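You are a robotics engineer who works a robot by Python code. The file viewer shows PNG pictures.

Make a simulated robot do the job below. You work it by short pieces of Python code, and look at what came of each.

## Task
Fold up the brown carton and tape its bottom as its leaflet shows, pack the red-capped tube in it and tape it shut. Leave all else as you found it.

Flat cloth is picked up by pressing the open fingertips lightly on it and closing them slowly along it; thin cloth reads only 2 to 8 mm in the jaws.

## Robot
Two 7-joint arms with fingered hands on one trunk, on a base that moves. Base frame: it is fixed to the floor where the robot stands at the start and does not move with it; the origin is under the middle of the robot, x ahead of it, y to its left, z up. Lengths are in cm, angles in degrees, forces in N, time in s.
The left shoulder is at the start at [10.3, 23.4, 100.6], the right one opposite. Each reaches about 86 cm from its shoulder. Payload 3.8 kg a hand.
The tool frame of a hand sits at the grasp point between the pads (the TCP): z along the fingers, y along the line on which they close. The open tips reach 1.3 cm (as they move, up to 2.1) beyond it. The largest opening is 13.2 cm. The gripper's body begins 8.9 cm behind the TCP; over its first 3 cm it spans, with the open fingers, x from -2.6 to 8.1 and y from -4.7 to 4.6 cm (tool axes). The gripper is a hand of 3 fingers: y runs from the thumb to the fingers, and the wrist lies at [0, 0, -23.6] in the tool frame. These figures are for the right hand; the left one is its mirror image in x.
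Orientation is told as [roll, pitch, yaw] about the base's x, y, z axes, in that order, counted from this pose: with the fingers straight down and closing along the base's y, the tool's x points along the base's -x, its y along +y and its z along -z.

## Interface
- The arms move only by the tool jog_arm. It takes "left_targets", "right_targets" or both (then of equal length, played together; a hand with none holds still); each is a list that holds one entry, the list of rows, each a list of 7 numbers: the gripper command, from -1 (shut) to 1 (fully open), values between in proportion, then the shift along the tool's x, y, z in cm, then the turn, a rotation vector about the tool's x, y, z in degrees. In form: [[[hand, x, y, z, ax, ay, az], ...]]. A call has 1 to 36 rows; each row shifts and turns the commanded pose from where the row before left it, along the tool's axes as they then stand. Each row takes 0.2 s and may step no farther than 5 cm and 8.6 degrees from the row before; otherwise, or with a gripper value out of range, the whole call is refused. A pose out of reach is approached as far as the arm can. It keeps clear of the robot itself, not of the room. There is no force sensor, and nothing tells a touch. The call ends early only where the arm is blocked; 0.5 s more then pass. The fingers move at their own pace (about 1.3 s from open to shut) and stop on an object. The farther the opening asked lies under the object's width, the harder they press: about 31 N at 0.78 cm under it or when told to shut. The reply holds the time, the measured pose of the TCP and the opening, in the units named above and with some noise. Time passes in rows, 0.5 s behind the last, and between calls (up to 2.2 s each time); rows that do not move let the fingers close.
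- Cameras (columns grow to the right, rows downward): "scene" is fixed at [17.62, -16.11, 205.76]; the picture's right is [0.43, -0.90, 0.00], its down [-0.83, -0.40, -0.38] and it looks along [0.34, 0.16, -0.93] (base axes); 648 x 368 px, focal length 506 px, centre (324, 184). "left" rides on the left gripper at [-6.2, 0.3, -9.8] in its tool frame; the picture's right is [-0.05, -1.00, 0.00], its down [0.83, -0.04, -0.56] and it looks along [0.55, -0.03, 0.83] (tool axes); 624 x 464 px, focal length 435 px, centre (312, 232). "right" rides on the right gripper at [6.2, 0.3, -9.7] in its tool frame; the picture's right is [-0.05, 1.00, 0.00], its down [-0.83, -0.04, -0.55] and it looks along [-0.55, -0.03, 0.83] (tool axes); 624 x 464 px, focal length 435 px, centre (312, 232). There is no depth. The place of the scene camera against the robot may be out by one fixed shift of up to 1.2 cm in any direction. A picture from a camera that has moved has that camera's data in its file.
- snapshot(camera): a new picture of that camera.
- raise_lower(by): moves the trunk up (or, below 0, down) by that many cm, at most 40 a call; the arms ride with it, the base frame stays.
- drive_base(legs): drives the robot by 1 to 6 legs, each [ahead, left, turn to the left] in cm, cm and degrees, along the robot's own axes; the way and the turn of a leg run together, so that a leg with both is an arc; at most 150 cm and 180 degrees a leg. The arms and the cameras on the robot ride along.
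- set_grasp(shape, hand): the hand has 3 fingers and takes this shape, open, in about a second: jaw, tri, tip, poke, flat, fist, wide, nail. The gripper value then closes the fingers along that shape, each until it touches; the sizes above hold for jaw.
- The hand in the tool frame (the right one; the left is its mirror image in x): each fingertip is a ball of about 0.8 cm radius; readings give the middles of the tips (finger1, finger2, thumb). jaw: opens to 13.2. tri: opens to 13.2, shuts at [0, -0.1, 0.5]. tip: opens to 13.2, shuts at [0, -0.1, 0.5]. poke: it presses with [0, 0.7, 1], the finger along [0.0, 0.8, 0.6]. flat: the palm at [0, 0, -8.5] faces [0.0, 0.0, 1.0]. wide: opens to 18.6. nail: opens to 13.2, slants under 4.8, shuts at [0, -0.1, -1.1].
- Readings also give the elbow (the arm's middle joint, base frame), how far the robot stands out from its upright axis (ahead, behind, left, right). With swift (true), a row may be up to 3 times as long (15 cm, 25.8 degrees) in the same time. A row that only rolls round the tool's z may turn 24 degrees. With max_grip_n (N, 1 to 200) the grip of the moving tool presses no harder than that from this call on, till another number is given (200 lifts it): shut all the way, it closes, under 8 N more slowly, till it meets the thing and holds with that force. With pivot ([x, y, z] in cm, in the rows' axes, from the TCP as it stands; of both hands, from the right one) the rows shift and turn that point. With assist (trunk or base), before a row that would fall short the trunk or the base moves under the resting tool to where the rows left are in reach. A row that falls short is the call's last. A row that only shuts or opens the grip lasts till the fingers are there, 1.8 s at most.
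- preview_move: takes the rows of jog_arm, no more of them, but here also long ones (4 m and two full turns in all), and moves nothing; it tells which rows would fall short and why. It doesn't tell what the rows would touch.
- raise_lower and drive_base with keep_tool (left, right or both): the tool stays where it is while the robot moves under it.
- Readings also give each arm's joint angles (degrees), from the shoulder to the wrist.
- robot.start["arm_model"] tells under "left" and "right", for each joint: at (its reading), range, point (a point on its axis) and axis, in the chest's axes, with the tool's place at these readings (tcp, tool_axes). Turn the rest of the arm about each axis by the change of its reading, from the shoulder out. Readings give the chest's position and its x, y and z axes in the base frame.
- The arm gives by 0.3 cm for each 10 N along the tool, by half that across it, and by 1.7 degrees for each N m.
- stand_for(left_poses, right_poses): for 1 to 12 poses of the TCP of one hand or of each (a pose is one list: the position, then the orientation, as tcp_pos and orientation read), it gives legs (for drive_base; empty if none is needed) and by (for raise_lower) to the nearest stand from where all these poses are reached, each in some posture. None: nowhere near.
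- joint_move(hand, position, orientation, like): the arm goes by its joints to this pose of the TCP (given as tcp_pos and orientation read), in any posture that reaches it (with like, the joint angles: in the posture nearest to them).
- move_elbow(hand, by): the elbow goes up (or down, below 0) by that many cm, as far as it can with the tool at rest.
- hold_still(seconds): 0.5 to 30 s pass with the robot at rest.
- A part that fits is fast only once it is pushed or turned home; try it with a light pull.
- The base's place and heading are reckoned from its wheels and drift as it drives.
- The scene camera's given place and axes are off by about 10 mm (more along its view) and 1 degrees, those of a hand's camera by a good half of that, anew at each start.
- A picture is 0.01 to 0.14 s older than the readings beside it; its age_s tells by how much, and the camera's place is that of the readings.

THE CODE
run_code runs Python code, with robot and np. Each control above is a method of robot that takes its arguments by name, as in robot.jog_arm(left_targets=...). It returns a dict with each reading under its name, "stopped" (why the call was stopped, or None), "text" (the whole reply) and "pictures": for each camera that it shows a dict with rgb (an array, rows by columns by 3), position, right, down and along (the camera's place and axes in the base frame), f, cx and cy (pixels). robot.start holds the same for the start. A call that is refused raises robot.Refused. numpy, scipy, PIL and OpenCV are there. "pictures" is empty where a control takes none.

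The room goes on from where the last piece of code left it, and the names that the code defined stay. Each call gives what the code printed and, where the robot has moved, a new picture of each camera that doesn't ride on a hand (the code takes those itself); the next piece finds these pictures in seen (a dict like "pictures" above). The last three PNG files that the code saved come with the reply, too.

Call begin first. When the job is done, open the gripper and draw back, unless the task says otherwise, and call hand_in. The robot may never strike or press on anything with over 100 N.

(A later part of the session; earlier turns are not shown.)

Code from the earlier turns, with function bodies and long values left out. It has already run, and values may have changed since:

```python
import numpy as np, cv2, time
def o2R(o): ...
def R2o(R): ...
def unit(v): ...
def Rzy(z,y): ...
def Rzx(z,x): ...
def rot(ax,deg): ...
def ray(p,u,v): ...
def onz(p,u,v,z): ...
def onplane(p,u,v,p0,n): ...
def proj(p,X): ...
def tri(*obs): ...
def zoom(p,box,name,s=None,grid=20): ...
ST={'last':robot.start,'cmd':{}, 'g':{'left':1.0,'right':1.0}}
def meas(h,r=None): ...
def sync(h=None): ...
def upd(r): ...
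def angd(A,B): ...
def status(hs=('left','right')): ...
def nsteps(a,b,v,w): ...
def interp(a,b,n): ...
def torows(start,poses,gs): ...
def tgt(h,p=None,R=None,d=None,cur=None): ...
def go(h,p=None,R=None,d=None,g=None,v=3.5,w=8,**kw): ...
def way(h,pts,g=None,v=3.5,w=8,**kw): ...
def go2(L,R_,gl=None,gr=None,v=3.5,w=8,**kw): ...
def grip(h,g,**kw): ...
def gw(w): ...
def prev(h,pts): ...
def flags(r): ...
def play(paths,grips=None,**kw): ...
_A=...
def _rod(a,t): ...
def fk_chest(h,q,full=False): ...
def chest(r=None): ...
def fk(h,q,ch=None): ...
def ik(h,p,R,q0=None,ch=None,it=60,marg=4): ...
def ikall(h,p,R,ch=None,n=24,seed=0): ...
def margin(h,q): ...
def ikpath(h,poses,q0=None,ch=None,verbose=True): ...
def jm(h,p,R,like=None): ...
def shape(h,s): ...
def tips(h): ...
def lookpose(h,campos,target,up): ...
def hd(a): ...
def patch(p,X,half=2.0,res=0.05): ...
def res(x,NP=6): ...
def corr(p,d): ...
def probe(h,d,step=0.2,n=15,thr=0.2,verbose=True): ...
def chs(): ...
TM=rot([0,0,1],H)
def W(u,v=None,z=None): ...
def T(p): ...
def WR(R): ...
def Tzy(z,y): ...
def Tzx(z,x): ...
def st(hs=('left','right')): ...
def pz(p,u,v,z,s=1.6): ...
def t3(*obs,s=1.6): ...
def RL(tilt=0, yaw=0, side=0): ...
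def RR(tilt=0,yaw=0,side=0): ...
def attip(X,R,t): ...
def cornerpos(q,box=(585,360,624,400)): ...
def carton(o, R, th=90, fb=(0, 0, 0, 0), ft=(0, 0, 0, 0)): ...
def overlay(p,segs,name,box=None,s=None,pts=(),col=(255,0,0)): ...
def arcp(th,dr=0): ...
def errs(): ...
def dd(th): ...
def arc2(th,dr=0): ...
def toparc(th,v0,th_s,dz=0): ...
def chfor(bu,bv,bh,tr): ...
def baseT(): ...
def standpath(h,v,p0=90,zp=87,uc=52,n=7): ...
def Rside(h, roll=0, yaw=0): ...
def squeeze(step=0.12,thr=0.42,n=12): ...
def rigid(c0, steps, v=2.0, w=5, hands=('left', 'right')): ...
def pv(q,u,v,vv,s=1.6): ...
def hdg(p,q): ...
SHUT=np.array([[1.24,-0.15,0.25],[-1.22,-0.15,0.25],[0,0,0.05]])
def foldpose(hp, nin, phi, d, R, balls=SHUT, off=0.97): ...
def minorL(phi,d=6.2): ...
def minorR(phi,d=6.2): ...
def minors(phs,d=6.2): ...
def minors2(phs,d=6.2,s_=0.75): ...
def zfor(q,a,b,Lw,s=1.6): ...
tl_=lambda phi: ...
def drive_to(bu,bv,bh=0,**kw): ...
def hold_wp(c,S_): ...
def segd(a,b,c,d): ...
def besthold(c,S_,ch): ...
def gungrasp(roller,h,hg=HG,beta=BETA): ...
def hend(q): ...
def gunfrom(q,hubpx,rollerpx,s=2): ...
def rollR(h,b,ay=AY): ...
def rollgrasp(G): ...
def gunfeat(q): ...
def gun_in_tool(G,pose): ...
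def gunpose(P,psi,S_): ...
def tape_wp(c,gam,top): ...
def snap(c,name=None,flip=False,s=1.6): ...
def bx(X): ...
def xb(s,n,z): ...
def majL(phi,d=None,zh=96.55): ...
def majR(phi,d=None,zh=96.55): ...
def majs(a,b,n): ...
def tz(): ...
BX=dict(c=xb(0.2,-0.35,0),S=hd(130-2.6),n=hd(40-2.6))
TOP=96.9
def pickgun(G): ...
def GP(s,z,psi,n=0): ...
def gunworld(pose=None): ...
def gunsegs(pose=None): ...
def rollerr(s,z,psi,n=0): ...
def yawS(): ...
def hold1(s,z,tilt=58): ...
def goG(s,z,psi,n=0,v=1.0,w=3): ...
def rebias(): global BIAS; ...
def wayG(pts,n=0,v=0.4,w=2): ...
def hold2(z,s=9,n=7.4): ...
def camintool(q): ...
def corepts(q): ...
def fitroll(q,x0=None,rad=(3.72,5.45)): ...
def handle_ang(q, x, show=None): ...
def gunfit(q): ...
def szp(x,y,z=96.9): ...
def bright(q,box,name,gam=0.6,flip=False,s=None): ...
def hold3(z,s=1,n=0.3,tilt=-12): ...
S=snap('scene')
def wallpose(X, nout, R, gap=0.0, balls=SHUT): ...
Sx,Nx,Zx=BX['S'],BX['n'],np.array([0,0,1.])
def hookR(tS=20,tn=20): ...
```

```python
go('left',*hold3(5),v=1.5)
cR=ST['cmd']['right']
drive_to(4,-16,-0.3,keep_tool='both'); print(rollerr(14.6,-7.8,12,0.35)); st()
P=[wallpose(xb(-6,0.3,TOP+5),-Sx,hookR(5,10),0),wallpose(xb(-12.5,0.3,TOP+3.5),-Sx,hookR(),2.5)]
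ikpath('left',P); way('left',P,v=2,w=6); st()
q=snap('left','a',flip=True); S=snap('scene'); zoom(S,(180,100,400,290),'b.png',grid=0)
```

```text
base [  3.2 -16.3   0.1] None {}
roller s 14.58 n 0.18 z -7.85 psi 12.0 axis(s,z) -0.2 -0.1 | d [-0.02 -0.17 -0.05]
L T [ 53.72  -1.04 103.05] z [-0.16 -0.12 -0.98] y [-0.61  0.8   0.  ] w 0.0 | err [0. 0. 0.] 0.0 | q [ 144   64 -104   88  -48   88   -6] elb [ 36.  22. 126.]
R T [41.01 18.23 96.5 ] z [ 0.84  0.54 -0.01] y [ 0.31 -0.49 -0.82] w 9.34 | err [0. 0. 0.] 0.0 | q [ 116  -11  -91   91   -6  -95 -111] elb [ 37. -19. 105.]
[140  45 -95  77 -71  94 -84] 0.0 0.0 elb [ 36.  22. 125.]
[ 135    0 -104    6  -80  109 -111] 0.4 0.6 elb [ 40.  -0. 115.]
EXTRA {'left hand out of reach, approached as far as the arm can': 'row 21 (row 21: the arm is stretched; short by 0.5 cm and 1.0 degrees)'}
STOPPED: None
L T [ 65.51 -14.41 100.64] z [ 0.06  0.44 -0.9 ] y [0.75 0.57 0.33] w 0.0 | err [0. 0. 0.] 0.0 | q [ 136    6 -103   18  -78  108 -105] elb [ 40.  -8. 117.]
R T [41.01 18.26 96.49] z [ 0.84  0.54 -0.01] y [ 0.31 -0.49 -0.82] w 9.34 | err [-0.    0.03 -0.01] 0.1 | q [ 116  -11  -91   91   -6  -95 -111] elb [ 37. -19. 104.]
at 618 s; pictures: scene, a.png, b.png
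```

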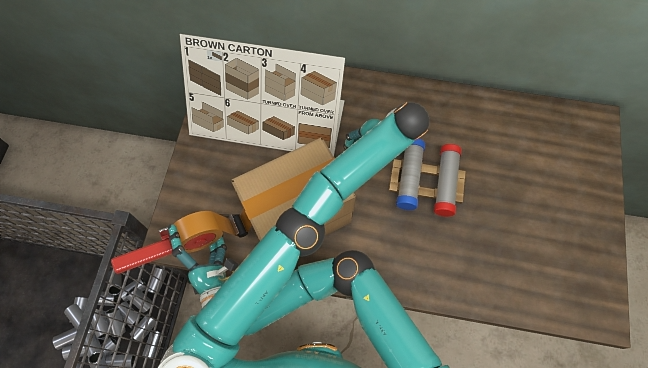

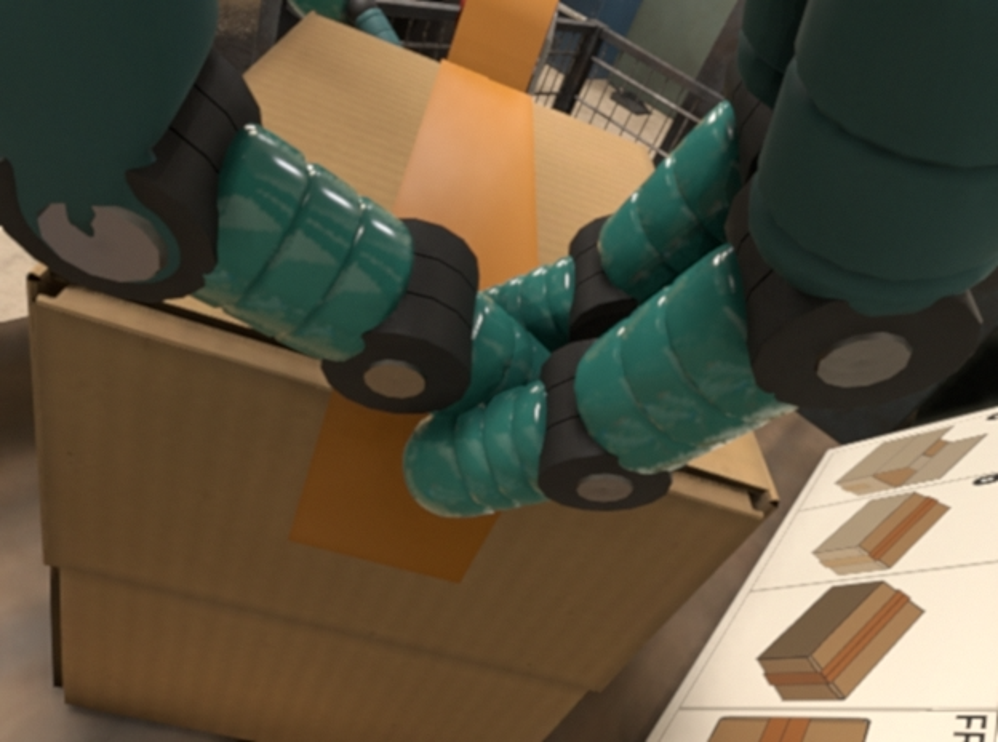

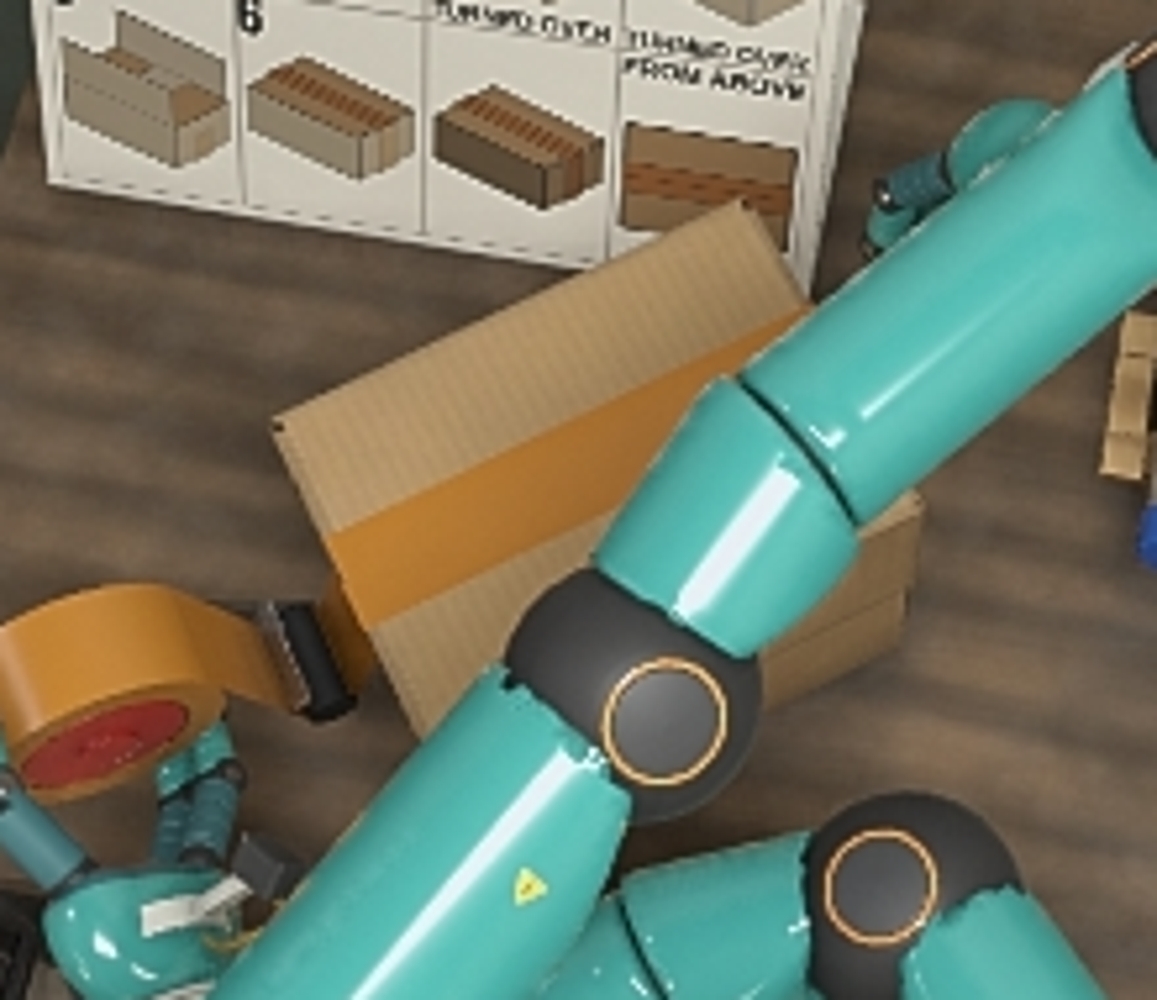

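```python
def fl(x,y,s=1.6): return (624-x/s,464-y/s)
for px in [(290,540),(462,582),(333,392),(40,298),(765,517),(45,563),(597,692)]:
    print(px,bx(T(onplane(q,*fl(*px),W(xb(-12.55,0,0)),TM@Sx)))-[0,0,TOP])
for px in [(40,298),(765,517)]: print(bx(T(onz(q,*fl(*px),TOP-0.55))))
P=[wallpose(xb(-12.55,0.3,TOP-4.5),-Sx,hookR(18,22),2.0),wallpose(xb(-12.55,0.3,TOP-4.5),-Sx,hookR(18,22),0.6)]
way('left',P,v=1.2,w=4); st()
for g_ in (0.3,0.1):
    go('left',*wallpose(xb(-12.55,0.3,TOP-4.5),-Sx,hookR(18,22),g_),v=0.2); print(bx(T(tips('left'))[0]),bx(T(tips('left'))[1]),bx(T(tips('left'))[2]))
q=snap('left','a',flip=True)
```

```text
(290, 540) [-12.55  -2.03  -6.66]
(462, 582) [-12.55   2.93  -6.54]
(333, 392) [-12.55  -2.03  -0.94]
(40, 298) [-12.55  -8.31  -0.79]
(765, 517) [-12.55   9.13  -0.76]
(45, 563) [-12.55  -8.55 -10.67]
(597, 692) [-12.55   9.06 -10.52]
[-12.82  -8.16  96.35]
[-12.79   8.91  96.35]
L T [ 64.59 -13.52  92.66] z [ 0.1   0.45 -0.89] y [0.73 0.57 0.37] w 0.0 | err [-0.01 -0.06  0.06] 0.5 | q [ 133   17 -104   47  -79   98  -86] elb [ 42.  -2. 117.]
R T [41.04 18.23 96.49] z [ 0.84  0.54 -0.01] y [ 0.31 -0.49 -0.82] w 9.34 | err [ 0.02  0.   -0.01] 0.0 | q [ 116  -11  -91   91   -6  -95 -111] elb [ 37. -19. 104.]
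[-16.09   0.2   91.87] [-13.77   0.44  92.65] [-14.97   0.67  92.57]
[-15.87   0.13  91.94] [-13.55   0.38  92.71] [-14.76   0.61  92.63]
at 624 s; pictures: scene, a.png
```

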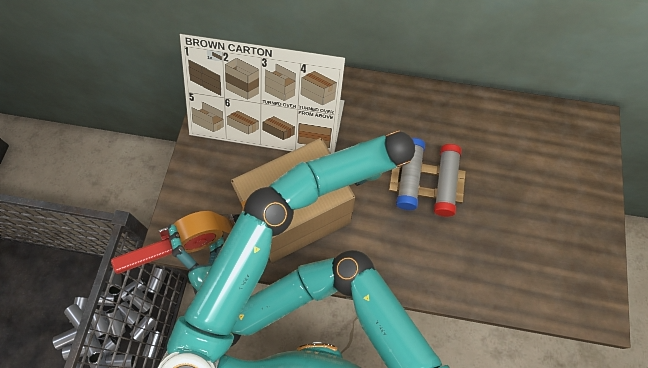

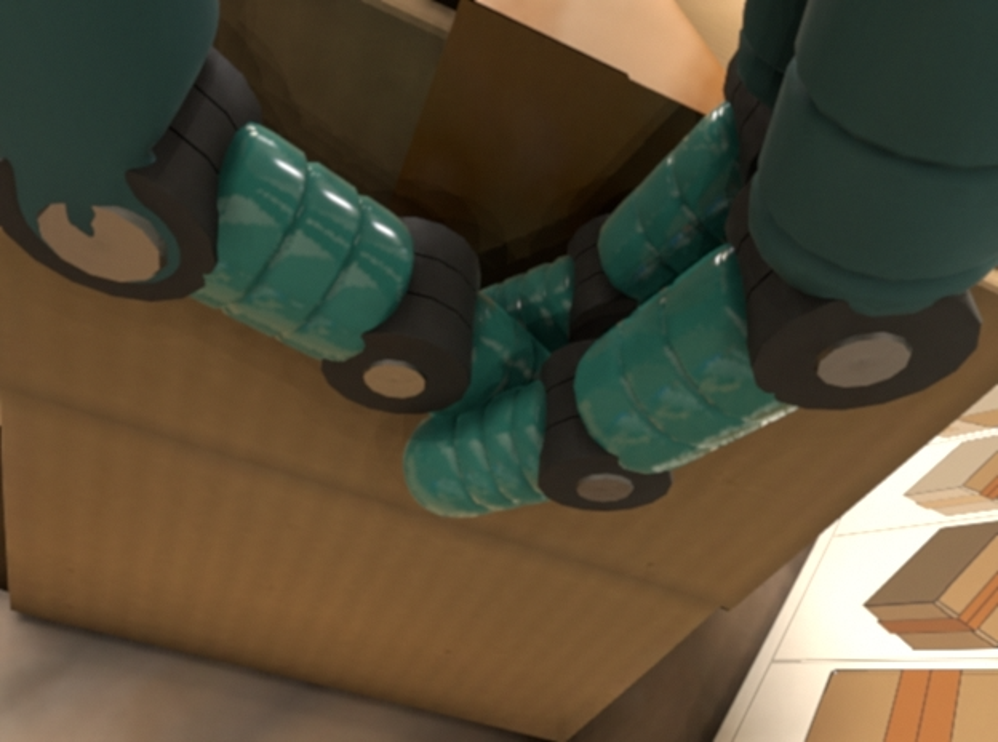

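```python
sync('right'); 
wayG([(13.6,-7.7,8)],0.35)
for s_ in (13.0,12.7,12.4,12.1,11.8):
    wayG([(s_,-7.7,8)],0.35,v=0.2); print('   L',bx(T(meas('left')[0]))-bx(T(ST['cmd']['left'][0])),angd(meas('left')[1],ST['cmd']['left'][1]).round(2),ST['last']['left_fingertips'][1],ST['last']['right_fingertips'][2])
    o,M=gunworld(); 
    if np.degrees(np.arctan2(M[2,0],M[:,0]@Sx))>9.1: break
st()
```

```text
roller s 13.53 n 0.30 z -7.62 psi 8.1 axis(s,z) -0.3 0.2 | d [-0.07 -0.05  0.08] w 9.34
roller s 13.25 n 0.36 z -7.79 psi 8.3 axis(s,z) -0.1 0.2 | d [ 0.25  0.01 -0.09] w 9.34
   L [-0.04 -0.05 -0.04] 0.52 [1.17, 0.17, 0.27] [0.04, -5.77, 0.44]
roller s 12.95 n 0.43 z -7.77 psi 8.5 axis(s,z) 0.4 -0.0 | d [ 0.25  0.08 -0.07] w 9.33
   L [-0.18 -0.19  0.  ] 0.5 [1.17, 0.17, 0.27] [0.0, -5.91, 0.46]
roller s 12.86 n 0.19 z -7.86 psi 8.6 axis(s,z) 0.4 0.0 | d [ 0.46 -0.16 -0.16] w 9.33
   L [-0.34 -0.17 -0.11] 0.35 [1.19, 0.12, 0.15] [0.0, -5.91, 0.46]
roller s 12.66 n 0.25 z -7.82 psi 9.1 axis(s,z) 0.6 -0.0 | d [ 0.56 -0.1  -0.12] w 9.35
   L [-0.4  -0.26 -0.08] 0.44 [1.19, 0.12, 0.15] [0.0, -5.91, 0.46]
roller s 12.57 n 0.10 z -7.71 psi 9.4 axis(s,z) 0.8 0.1 | d [ 0.77 -0.25 -0.01] w 9.31
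   L [-0.55 -0.22  0.04] 0.32 [1.19, 0.12, 0.15] [0.0, -5.91, 0.46]
L T [ 64.46 -13.63  92.64] z [ 0.11  0.44 -0.89] y [0.74 0.56 0.38] w 0.0 | err [ 0.16 -0.57  0.04] 0.3 | q [ 133   18 -104   50  -79   97  -85] elb [ 42.  -2. 118.]
R T [41.8  16.73 96.19] z [ 0.83  0.56 -0.  ] y [ 0.34 -0.51 -0.79] w 9.31 | err [-0.76  0.32  0.28] 1.6 | q [ 116   -8  -93   95   -7  -95 -112] elb [ 37. -20. 105.]
at 633 s; pictures: scene
```

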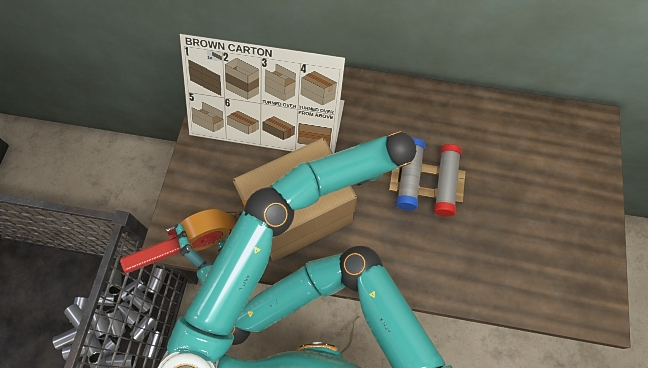

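```python
wayG([(11.8,-8.5,8)],0.35,v=0.2)
wayG([(13.0,-8.5,8)],0.35,v=0.3)
way('left',[wallpose(xb(-12.55,0.3,TOP-4.5),-Sx,hookR(18,22),1.8),wallpose(xb(-12.55,0.3,TOP+3),-Sx,hookR(12,25),1.6),wallpose(xb(-6,0.3,TOP+5),-Sx,hookR(5,10),0),hold3(5),hold2(4,9,9)],v=2,w=6)
cp=xb(16,19,TOP+4.5); p,R=lookpose('left',W(cp),W(xb(12.8,0,TOP+0)),[0,0,-1]); print(bx(T(p))-[0,0,TOP],ik('left',p,R))
go('left',p,R,v=1.5,w=5)
q0=snap('left'); bright(q0,(200,0,420,200),'a.png',0.6,True)
wayG([(13.9,-8.5,8)],0.35,v=0.3)
q=snap('left','c',flip=True); bright(q,(200,0,420,200),'b.png',0.6,True); st()
```

```text
roller s 12.51 n 0.16 z -8.61 psi 9.5 axis(s,z) 0.7 -0.0 | d [ 0.71 -0.19 -0.11] w 9.31
roller s 13.04 n 0.25 z -8.36 psi 8.3 axis(s,z) 0.1 0.1 | d [ 0.04 -0.1   0.14] w 9.32
[14.21  7.91  1.6 ] (array([ 123.72,   76.13, -104.54,   64.93,  -30.6 ,  105.7 ,  -32.16]), np.float64(0.002285075882518421), np.float64(0.010672281946224441))
roller s 13.91 n 0.27 z -8.29 psi 7.9 axis(s,z) 0.1 -0.1 | d [ 0.01 -0.08  0.21] w 9.34
L T [52.68 14.17 98.49] z [-0.46 -0.5  -0.73] y [-0.71  0.7  -0.03] w 0.0 | err [-0.08 -0.35 -0.01] 0.5 | q [ 123   76 -104   66  -30  105  -31] elb [ 34.  29. 118.]
R T [41.13 18.12 95.35] z [ 0.84  0.55 -0.  ] y [ 0.35 -0.53 -0.77] w 9.34 | err [-0.15  0.04  0.24] 0.2 | q [ 116  -12  -94   90   -7  -95 -112] elb [ 37. -19. 104.]
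at 650 s; pictures: scene, a.png, c.png, b.png
```

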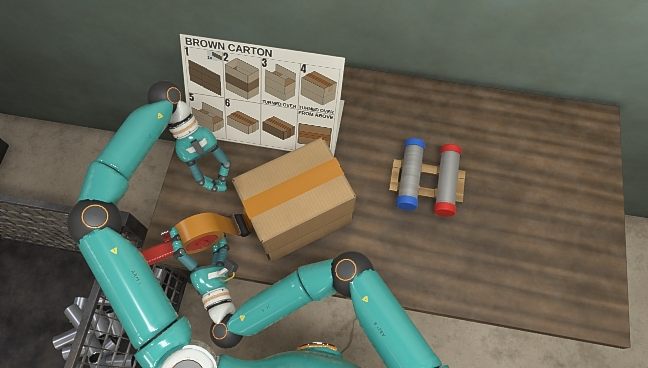

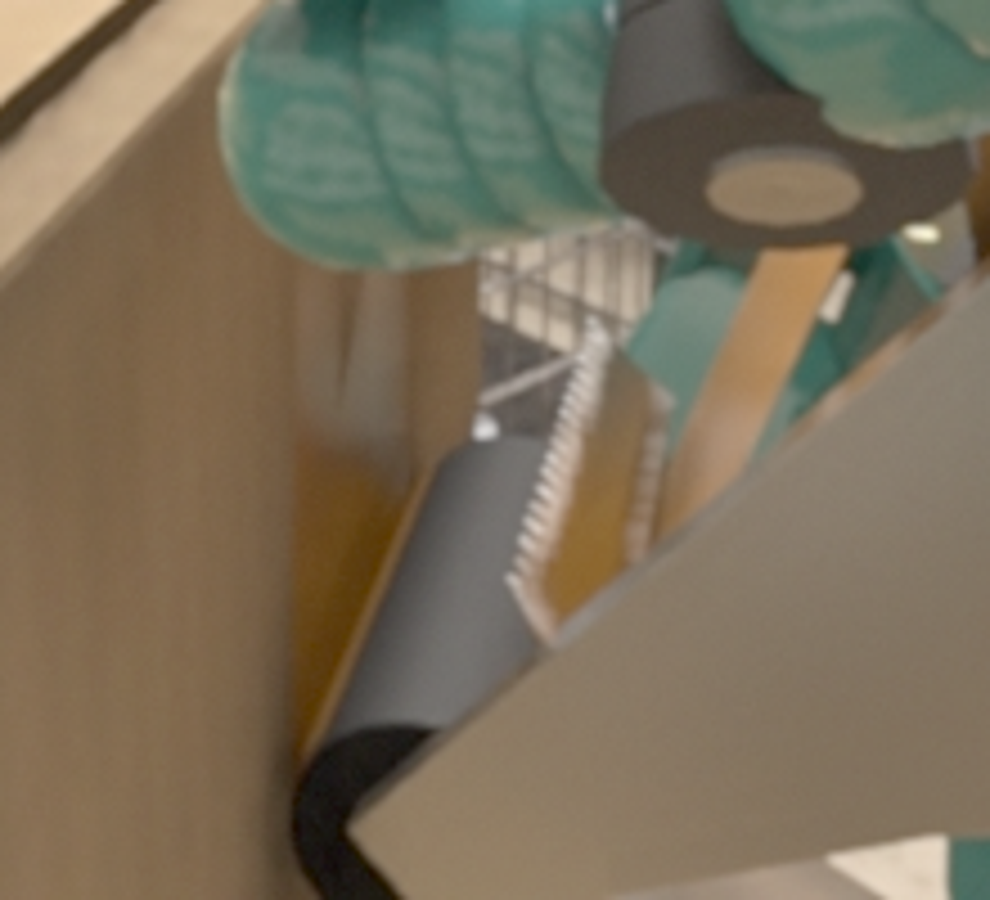

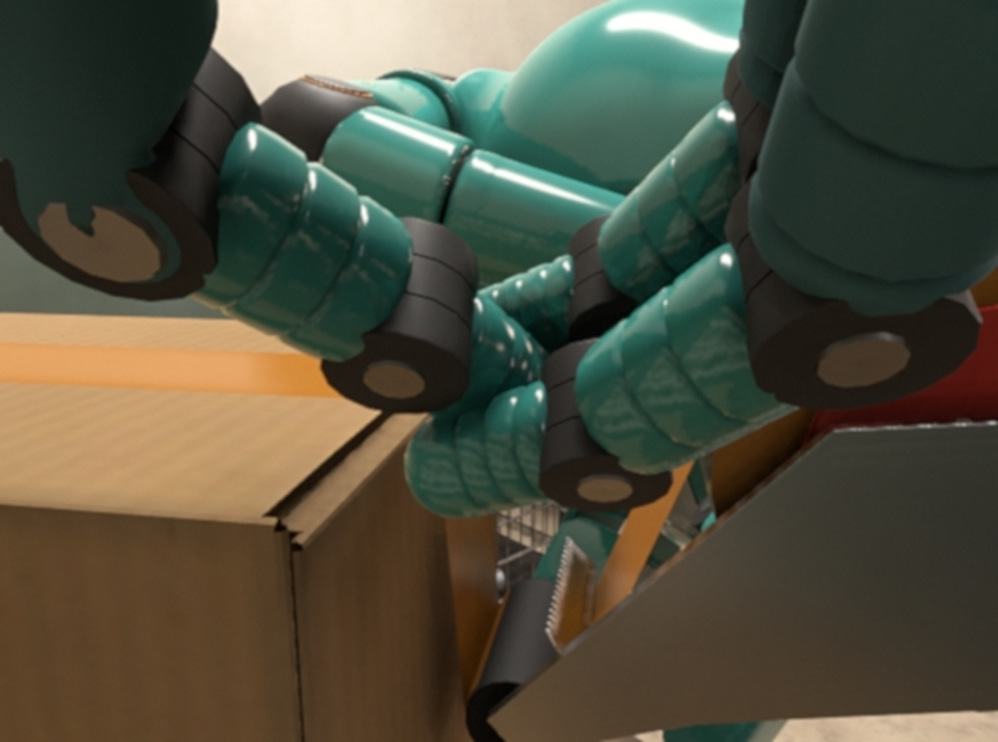

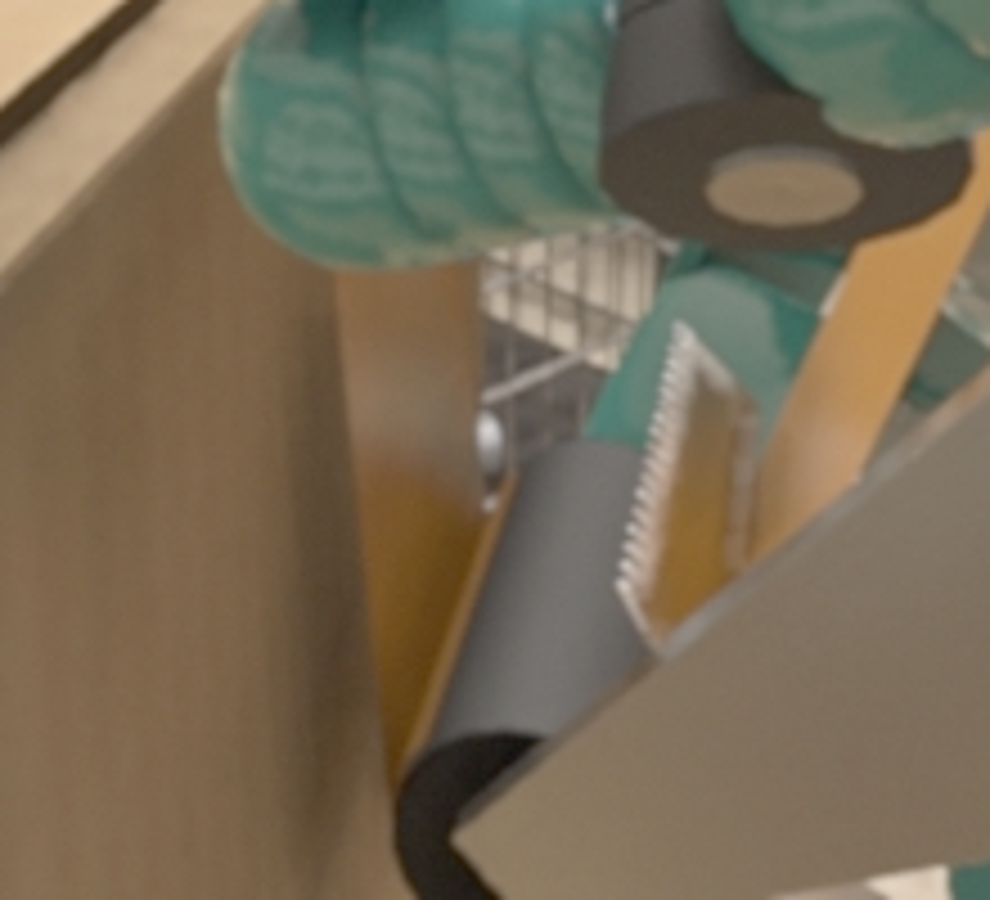

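```python
go('left',d=TM@(Nx*1.5+Zx*1.5),v=1)
wayG([(13.9,-6,8)],0.35,v=0.5)
q=snap('left'); bright(q,(200,0,420,200),'a.png',0.6,True)
wayG([(13.9,-3.5,8)],0.35,v=0.5)
q=snap('left','c',flip=True); bright(q,(200,0,420,200),'b.png',0.6,True); st()
```

```text
roller s 13.95 n 0.25 z -5.86 psi 7.9 axis(s,z) 0.1 -0.1 | d [ 0.05 -0.1   0.14] w 9.34
roller s 13.86 n 0.28 z -3.32 psi 7.9 axis(s,z) 0.1 -0.1 | d [-0.04 -0.07  0.18] w 9.34
L T [ 53.76  15.28 100.09] z [-0.46 -0.5  -0.73] y [-0.71  0.7  -0.03] w 0.0 | err [-0.2  -0.15  0.09] 0.5 | q [ 124   74 -104   60  -31  109  -33] elb [ 35.  28. 118.]
R T [ 41.17  18.09 100.32] z [ 0.84  0.55 -0.  ] y [ 0.35 -0.53 -0.77] w 9.34 | err [-0.11  0.01  0.21] 0.2 | q [ 120   -9  -88   94   -4  -95 -117] elb [ 37. -19. 107.]
at 657 s; pictures: scene, a.png, c.png, b.png
```

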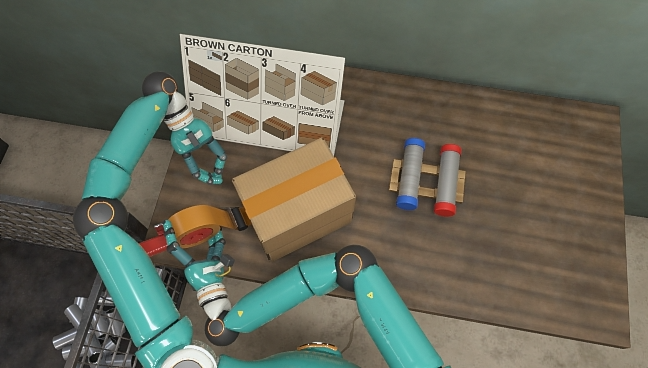

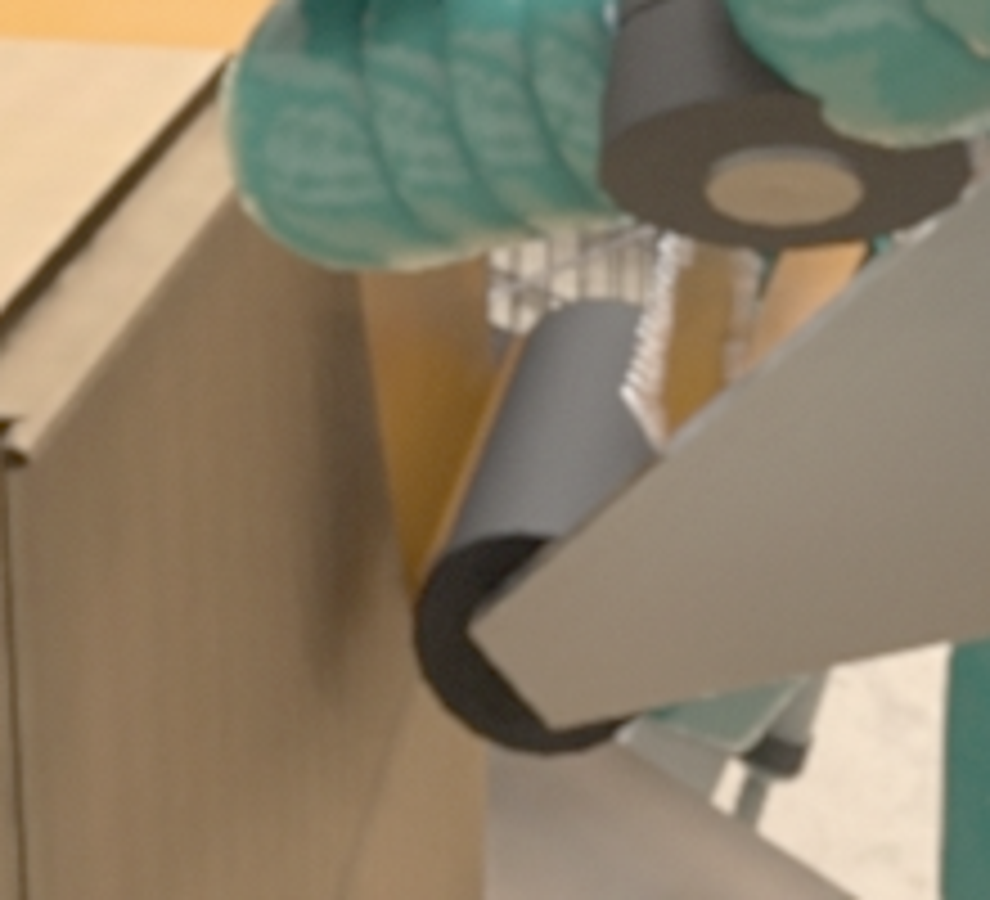

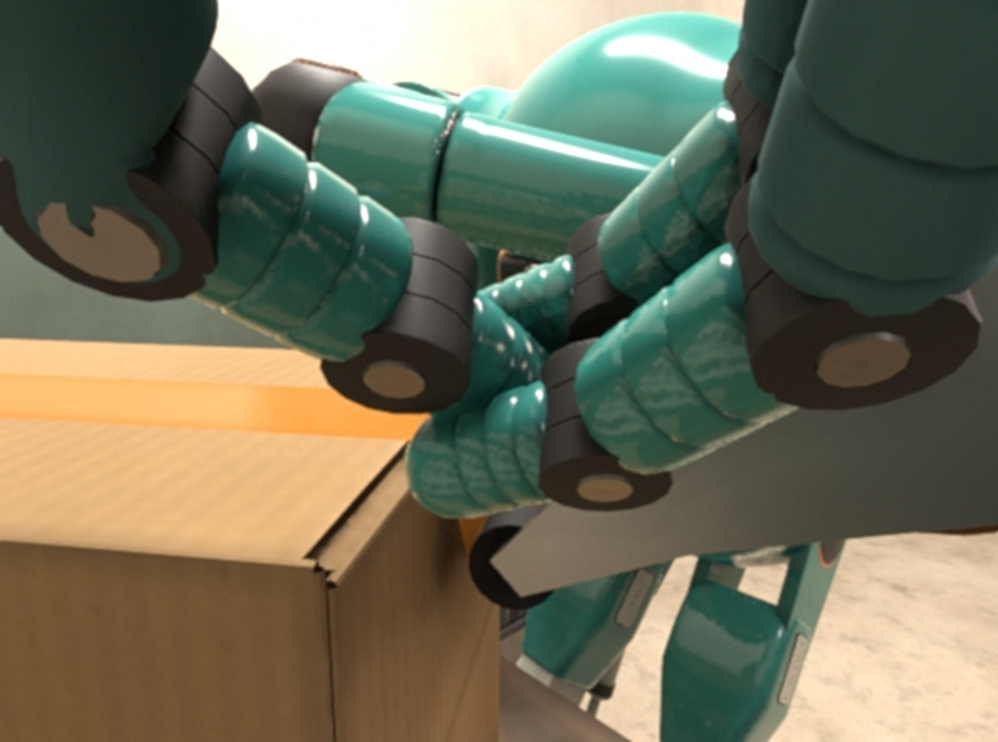

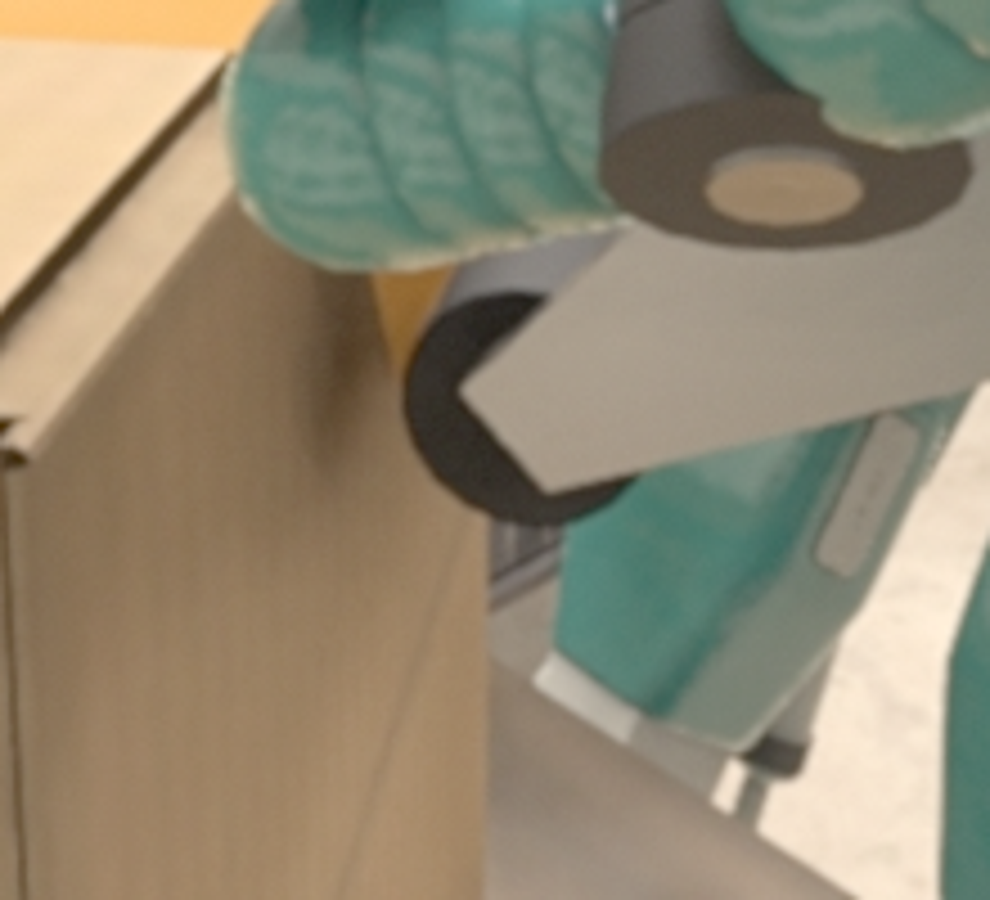

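```python
cp=xb(15,19,TOP+8); p,R=lookpose('left',W(cp),W(xb(12.8,0,TOP+7)),[0,0,-1]); print(bx(T(p))-[0,0,TOP],ik('left',p,R))
go('left',p,R,v=1.5,w=5)
wayG([(14.6,-2,4),(15.2,0.2,0)],0.35,v=0.5)
q=snap('left','c',flip=True); bright(q,(200,0,420,200),'b.png',0.6,True); st()
S=snap('scene'); zoom(S,(210,180,290,260),'a.png',grid=0,s=10)
```

```text
[13.74  7.5   7.13] (array([ 142.21,   66.48, -143.  ,   58.13,   -4.65,  111.  ,  -46.81]), np.float64(0.7770136573431348), np.float64(3.174140559123112))
EXTRA {'left hand out of reach, approached as far as the arm can': 'row 3 (row 3: joint 6 at its end (1 is at the shoulder); short by 0.4 cm and 1.0 degrees)'}
STOPPED: None
roller s 15.31 n 0.26 z 0.32 psi 0.1 axis(s,z) 0.1 -0.0 | d [ 0.11 -0.09  0.12] w 9.42
L T [ 52.63  13.79 103.63] z [-0.56 -0.55 -0.61] y [-0.68  0.73 -0.04] w 0.0 | err [-0.02 -0.01  0.03] 0.1 | q [ 137   65 -137   53   -7  115  -45] elb [ 36.  24. 123.]
R T [ 39.77  19.87 102.5 ] z [0.84 0.55 0.01] y [ 0.41 -0.61 -0.68] w 9.42 | err [-0.22  0.09  0.18] 0.2 | q [ 125  -12  -86   91    0  -96 -123] elb [ 36. -17. 109.]
at 663 s; pictures: scene, c.png, b.png, a.png
```

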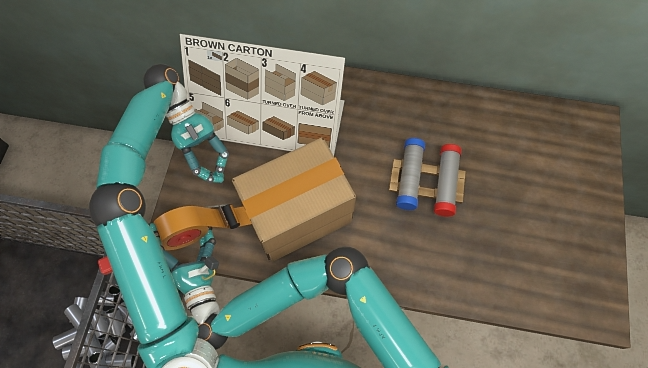

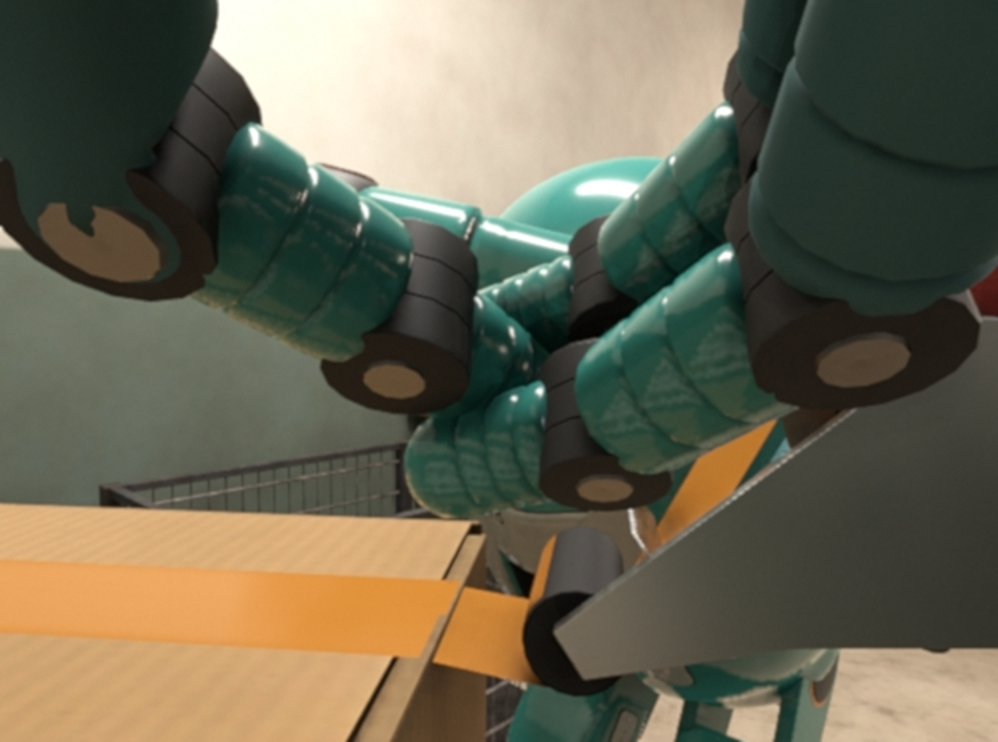

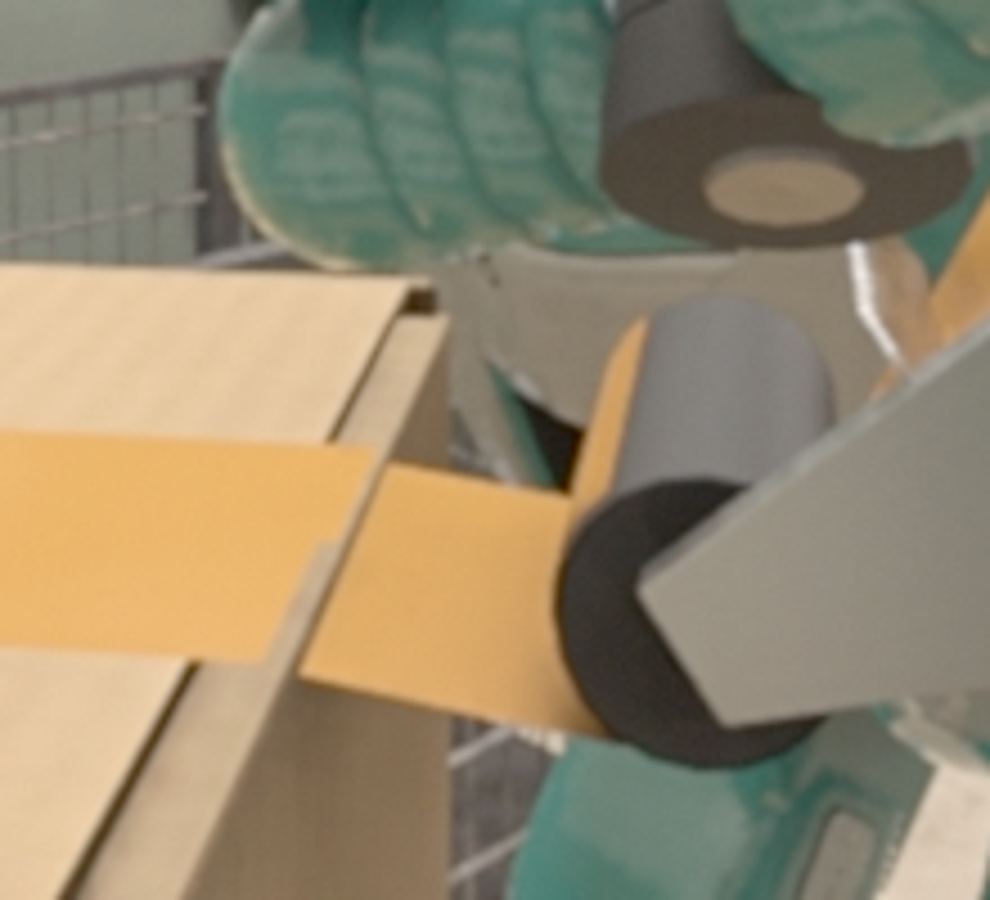

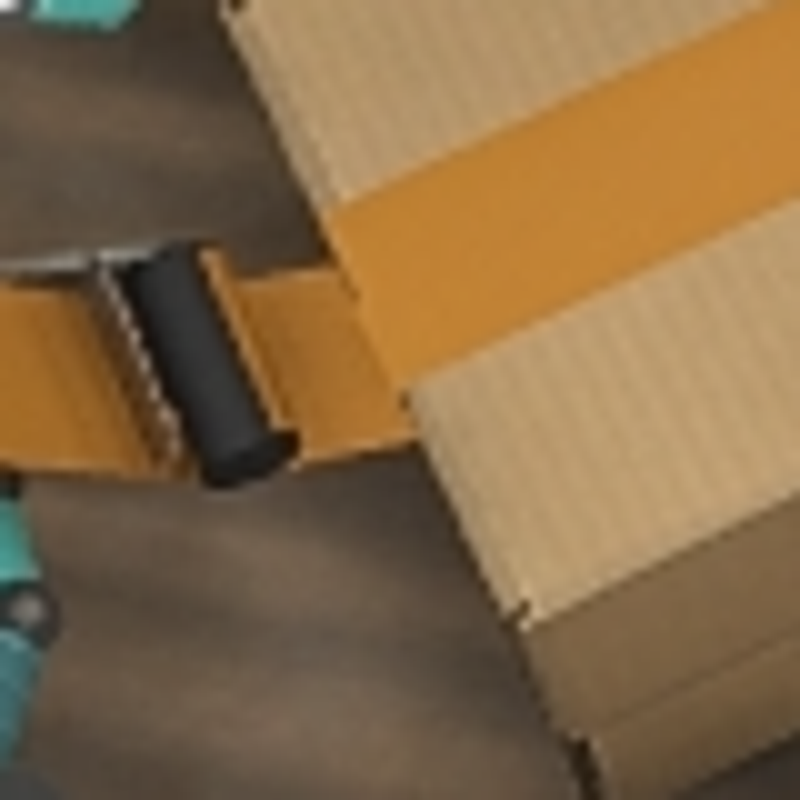

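```python
def Lb(x,y): s=4.5; return (420-x/s,200-y/s)
def Sb(x,y): return (210+x/10,180+y/10)
for nm,a,b in [('anchor near',(303,677),(335,268)),('anchor far',(388,463),(418,440)),('top near',(195,660),(340,208)),('top far',(333,442),(412,385)),('corner far',(447,315),(517,630)),('roller far end',(735,345),(250,460)),('roller near end',(700,622),(165,255))]:
    X,e=t3((q,*Lb(*a)),(S,*Sb(*b)),s=1); print(nm,bx(X)-[0,0,TOP],e)
print(bx(T(q['position']))-[0,0,TOP])
segs=gunsegs(q['pose'] if False else meas('right'))
overlay(S,segs,'a.png',(210,180,290,260),s=10)
```

```text
anchor near [11.56  1.45 -0.6 ] [0.09 0.09]
anchor far [11.52 -3.31 -0.52] [0.04 0.04]
top near [10.87  2.5   0.02] [0.1 0.1]
top far [11.11 -2.26  0.1 ] [0.05 0.05]
corner far [11.4  -8.5  -0.43] [0.07 0.07]
roller far end [15.22 -2.59  1.21] [0.17 0.17]
roller near end [14.98  3.01  0.83] [0.15 0.15]
[15.31 17.76  7.78]
at 663 s; pictures: a.png
```

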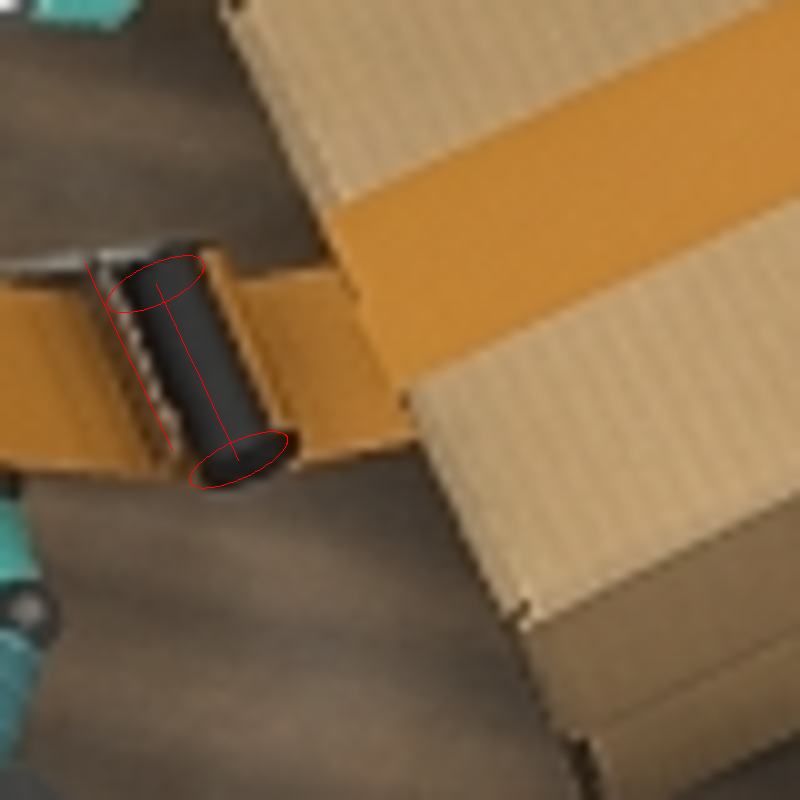

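```python
way('left',[hold2(4,9,8),hold2(2,7.5,1.2)],v=1.5,w=5)
for z in (0.3,-0.6):
    go('left',*hold2(z,7.5,1.2),v=0.4); print(z,T(meas('left')[0]-ST['cmd']['left'][0]),T(tips('left'))[:,2].min())
N2=-0.85
ikpath('right',[GP(13,0.6,-5,N2),GP(12.5,-4,-5,N2),GP(12.5,-8,-5,N2)])
wayG([(13.6,0.9,-5)],N2)
for pt in [(12.7,0.45),(12.45,0.15),(12.5,-0.6)]:
    wayG([(*pt,-5)],N2,v=0.2)
q=snap('left','a'); st()
```

```text
0.3 [-0.14 -0.04  0.2 ] 98.24639563078796
-0.6 [-0.14 -0.05  0.61] 97.84640630611871
[ 127   -9  -89   96    2  -98 -125] 0.0 0.0 elb [ 40.  -8. 110.]
[ 123  -11  -95   94   -1  -98 -121] 0.0 0.0 elb [ 40.  -8. 108.]
[ 119  -13 -100   90   -5  -97 -118] 0.0 0.0 elb [ 39.  -8. 105.]
roller s 13.62 n -0.93 z 1.15 psi -5.1 axis(s,z) 0.2 -0.1 | d [ 0.02 -0.08  0.25] w 9.42
roller s 12.74 n -0.88 z 0.73 psi -5.0 axis(s,z) 0.2 -0.1 | d [ 0.04 -0.03  0.28] w 9.42
roller s 12.40 n -0.87 z 0.41 psi -5.0 axis(s,z) 0.2 -0.1 | d [-0.05 -0.02  0.26] w 9.42
roller s 12.71 n -0.97 z -0.34 psi -5.1 axis(s,z) 0.3 -0.0 | d [ 0.21 -0.12  0.26] w 9.37
L T [51.09  4.1  98.45] z [-0.05 -0.42 -0.9 ] y [-0.99  0.13 -0.  ] w 0.0 | err [-0.13 -0.05  0.61] 0.3 | q [ 145   85 -116  105  -44   67   27] elb [ 28.  31. 124.]
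R T [ 40.09  17.39 100.84] z [0.84 0.55 0.02] y [ 0.44 -0.65 -0.61] w 9.37 | err [-0.33  0.15  0.3 ] 0.3 | q [ 125   -8  -90   97    0  -98 -125] elb [ 37. -19. 109.]
at 677 s; pictures: scene, a.png
```

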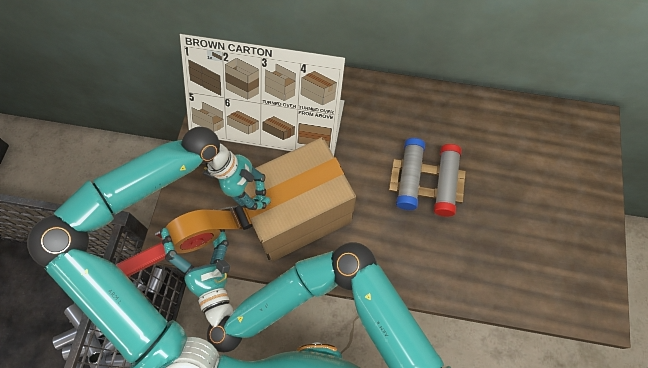

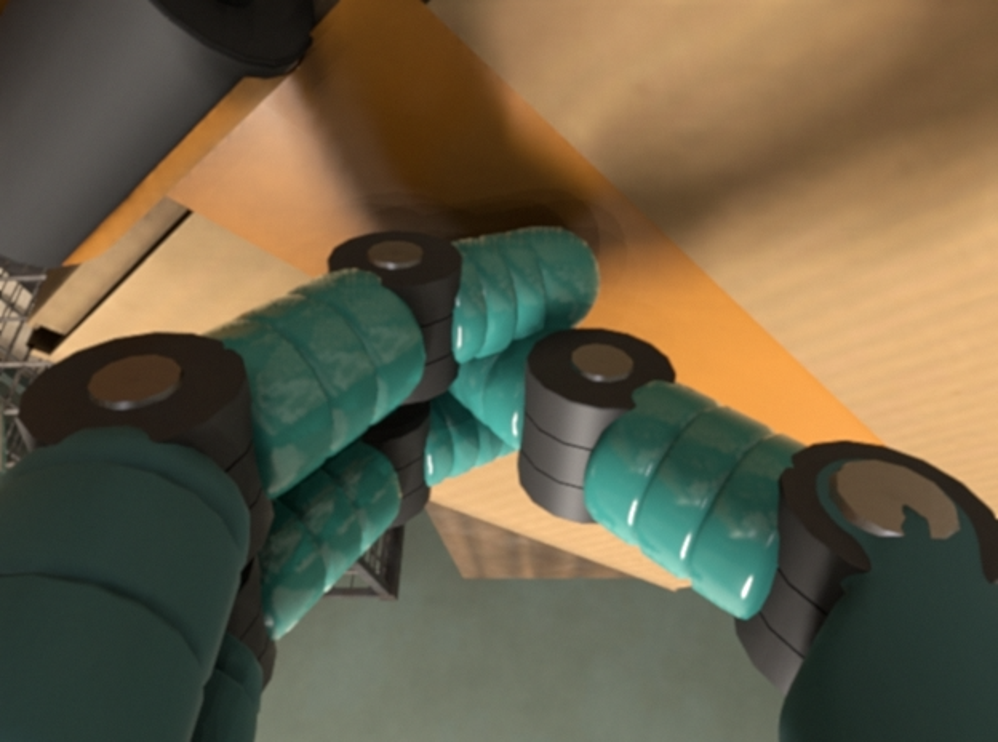

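```python
wayG([(12.4,-2,-5)],N2,v=0.3)
wayG([(12.4,-3.5,-5)],N2,v=0.3)
q=snap('left'); bright(q,(0,0,312,232),'a.png',0.6)
wayG([(12.4,-5,-5)],N2,v=0.3); errs()
q=snap('left'); bright(q,(0,0,312,232),'b.png',0.6)
S=snap('scene'); zoom(S,(210,180,290,260),'c.png',grid=0,s=10)
```

```text
roller s 12.64 n -0.87 z -1.86 psi -4.6 axis(s,z) 0.6 -0.1 | d [ 0.24 -0.02  0.14] w 9.37
roller s 12.60 n -0.91 z -3.20 psi -4.6 axis(s,z) 0.5 -0.1 | d [ 0.2  -0.06  0.3 ] w 9.37
roller s 12.65 n -1.09 z -4.80 psi -4.8 axis(s,z) 0.2 -0.1 | d [ 0.25 -0.24  0.2 ] w 9.39
Lerr [ 0.02 -0.07  0.44] Rerr [-0.42  0.1   0.3 ] [-0.03, 0.12, 0.04] [[1.17, 5.75, 0.51], [-1.21, 5.34, 0.63], [-0.01, -5.94, 0.35]]
at 685 s; pictures: scene, a.png, b.png, c.png
```

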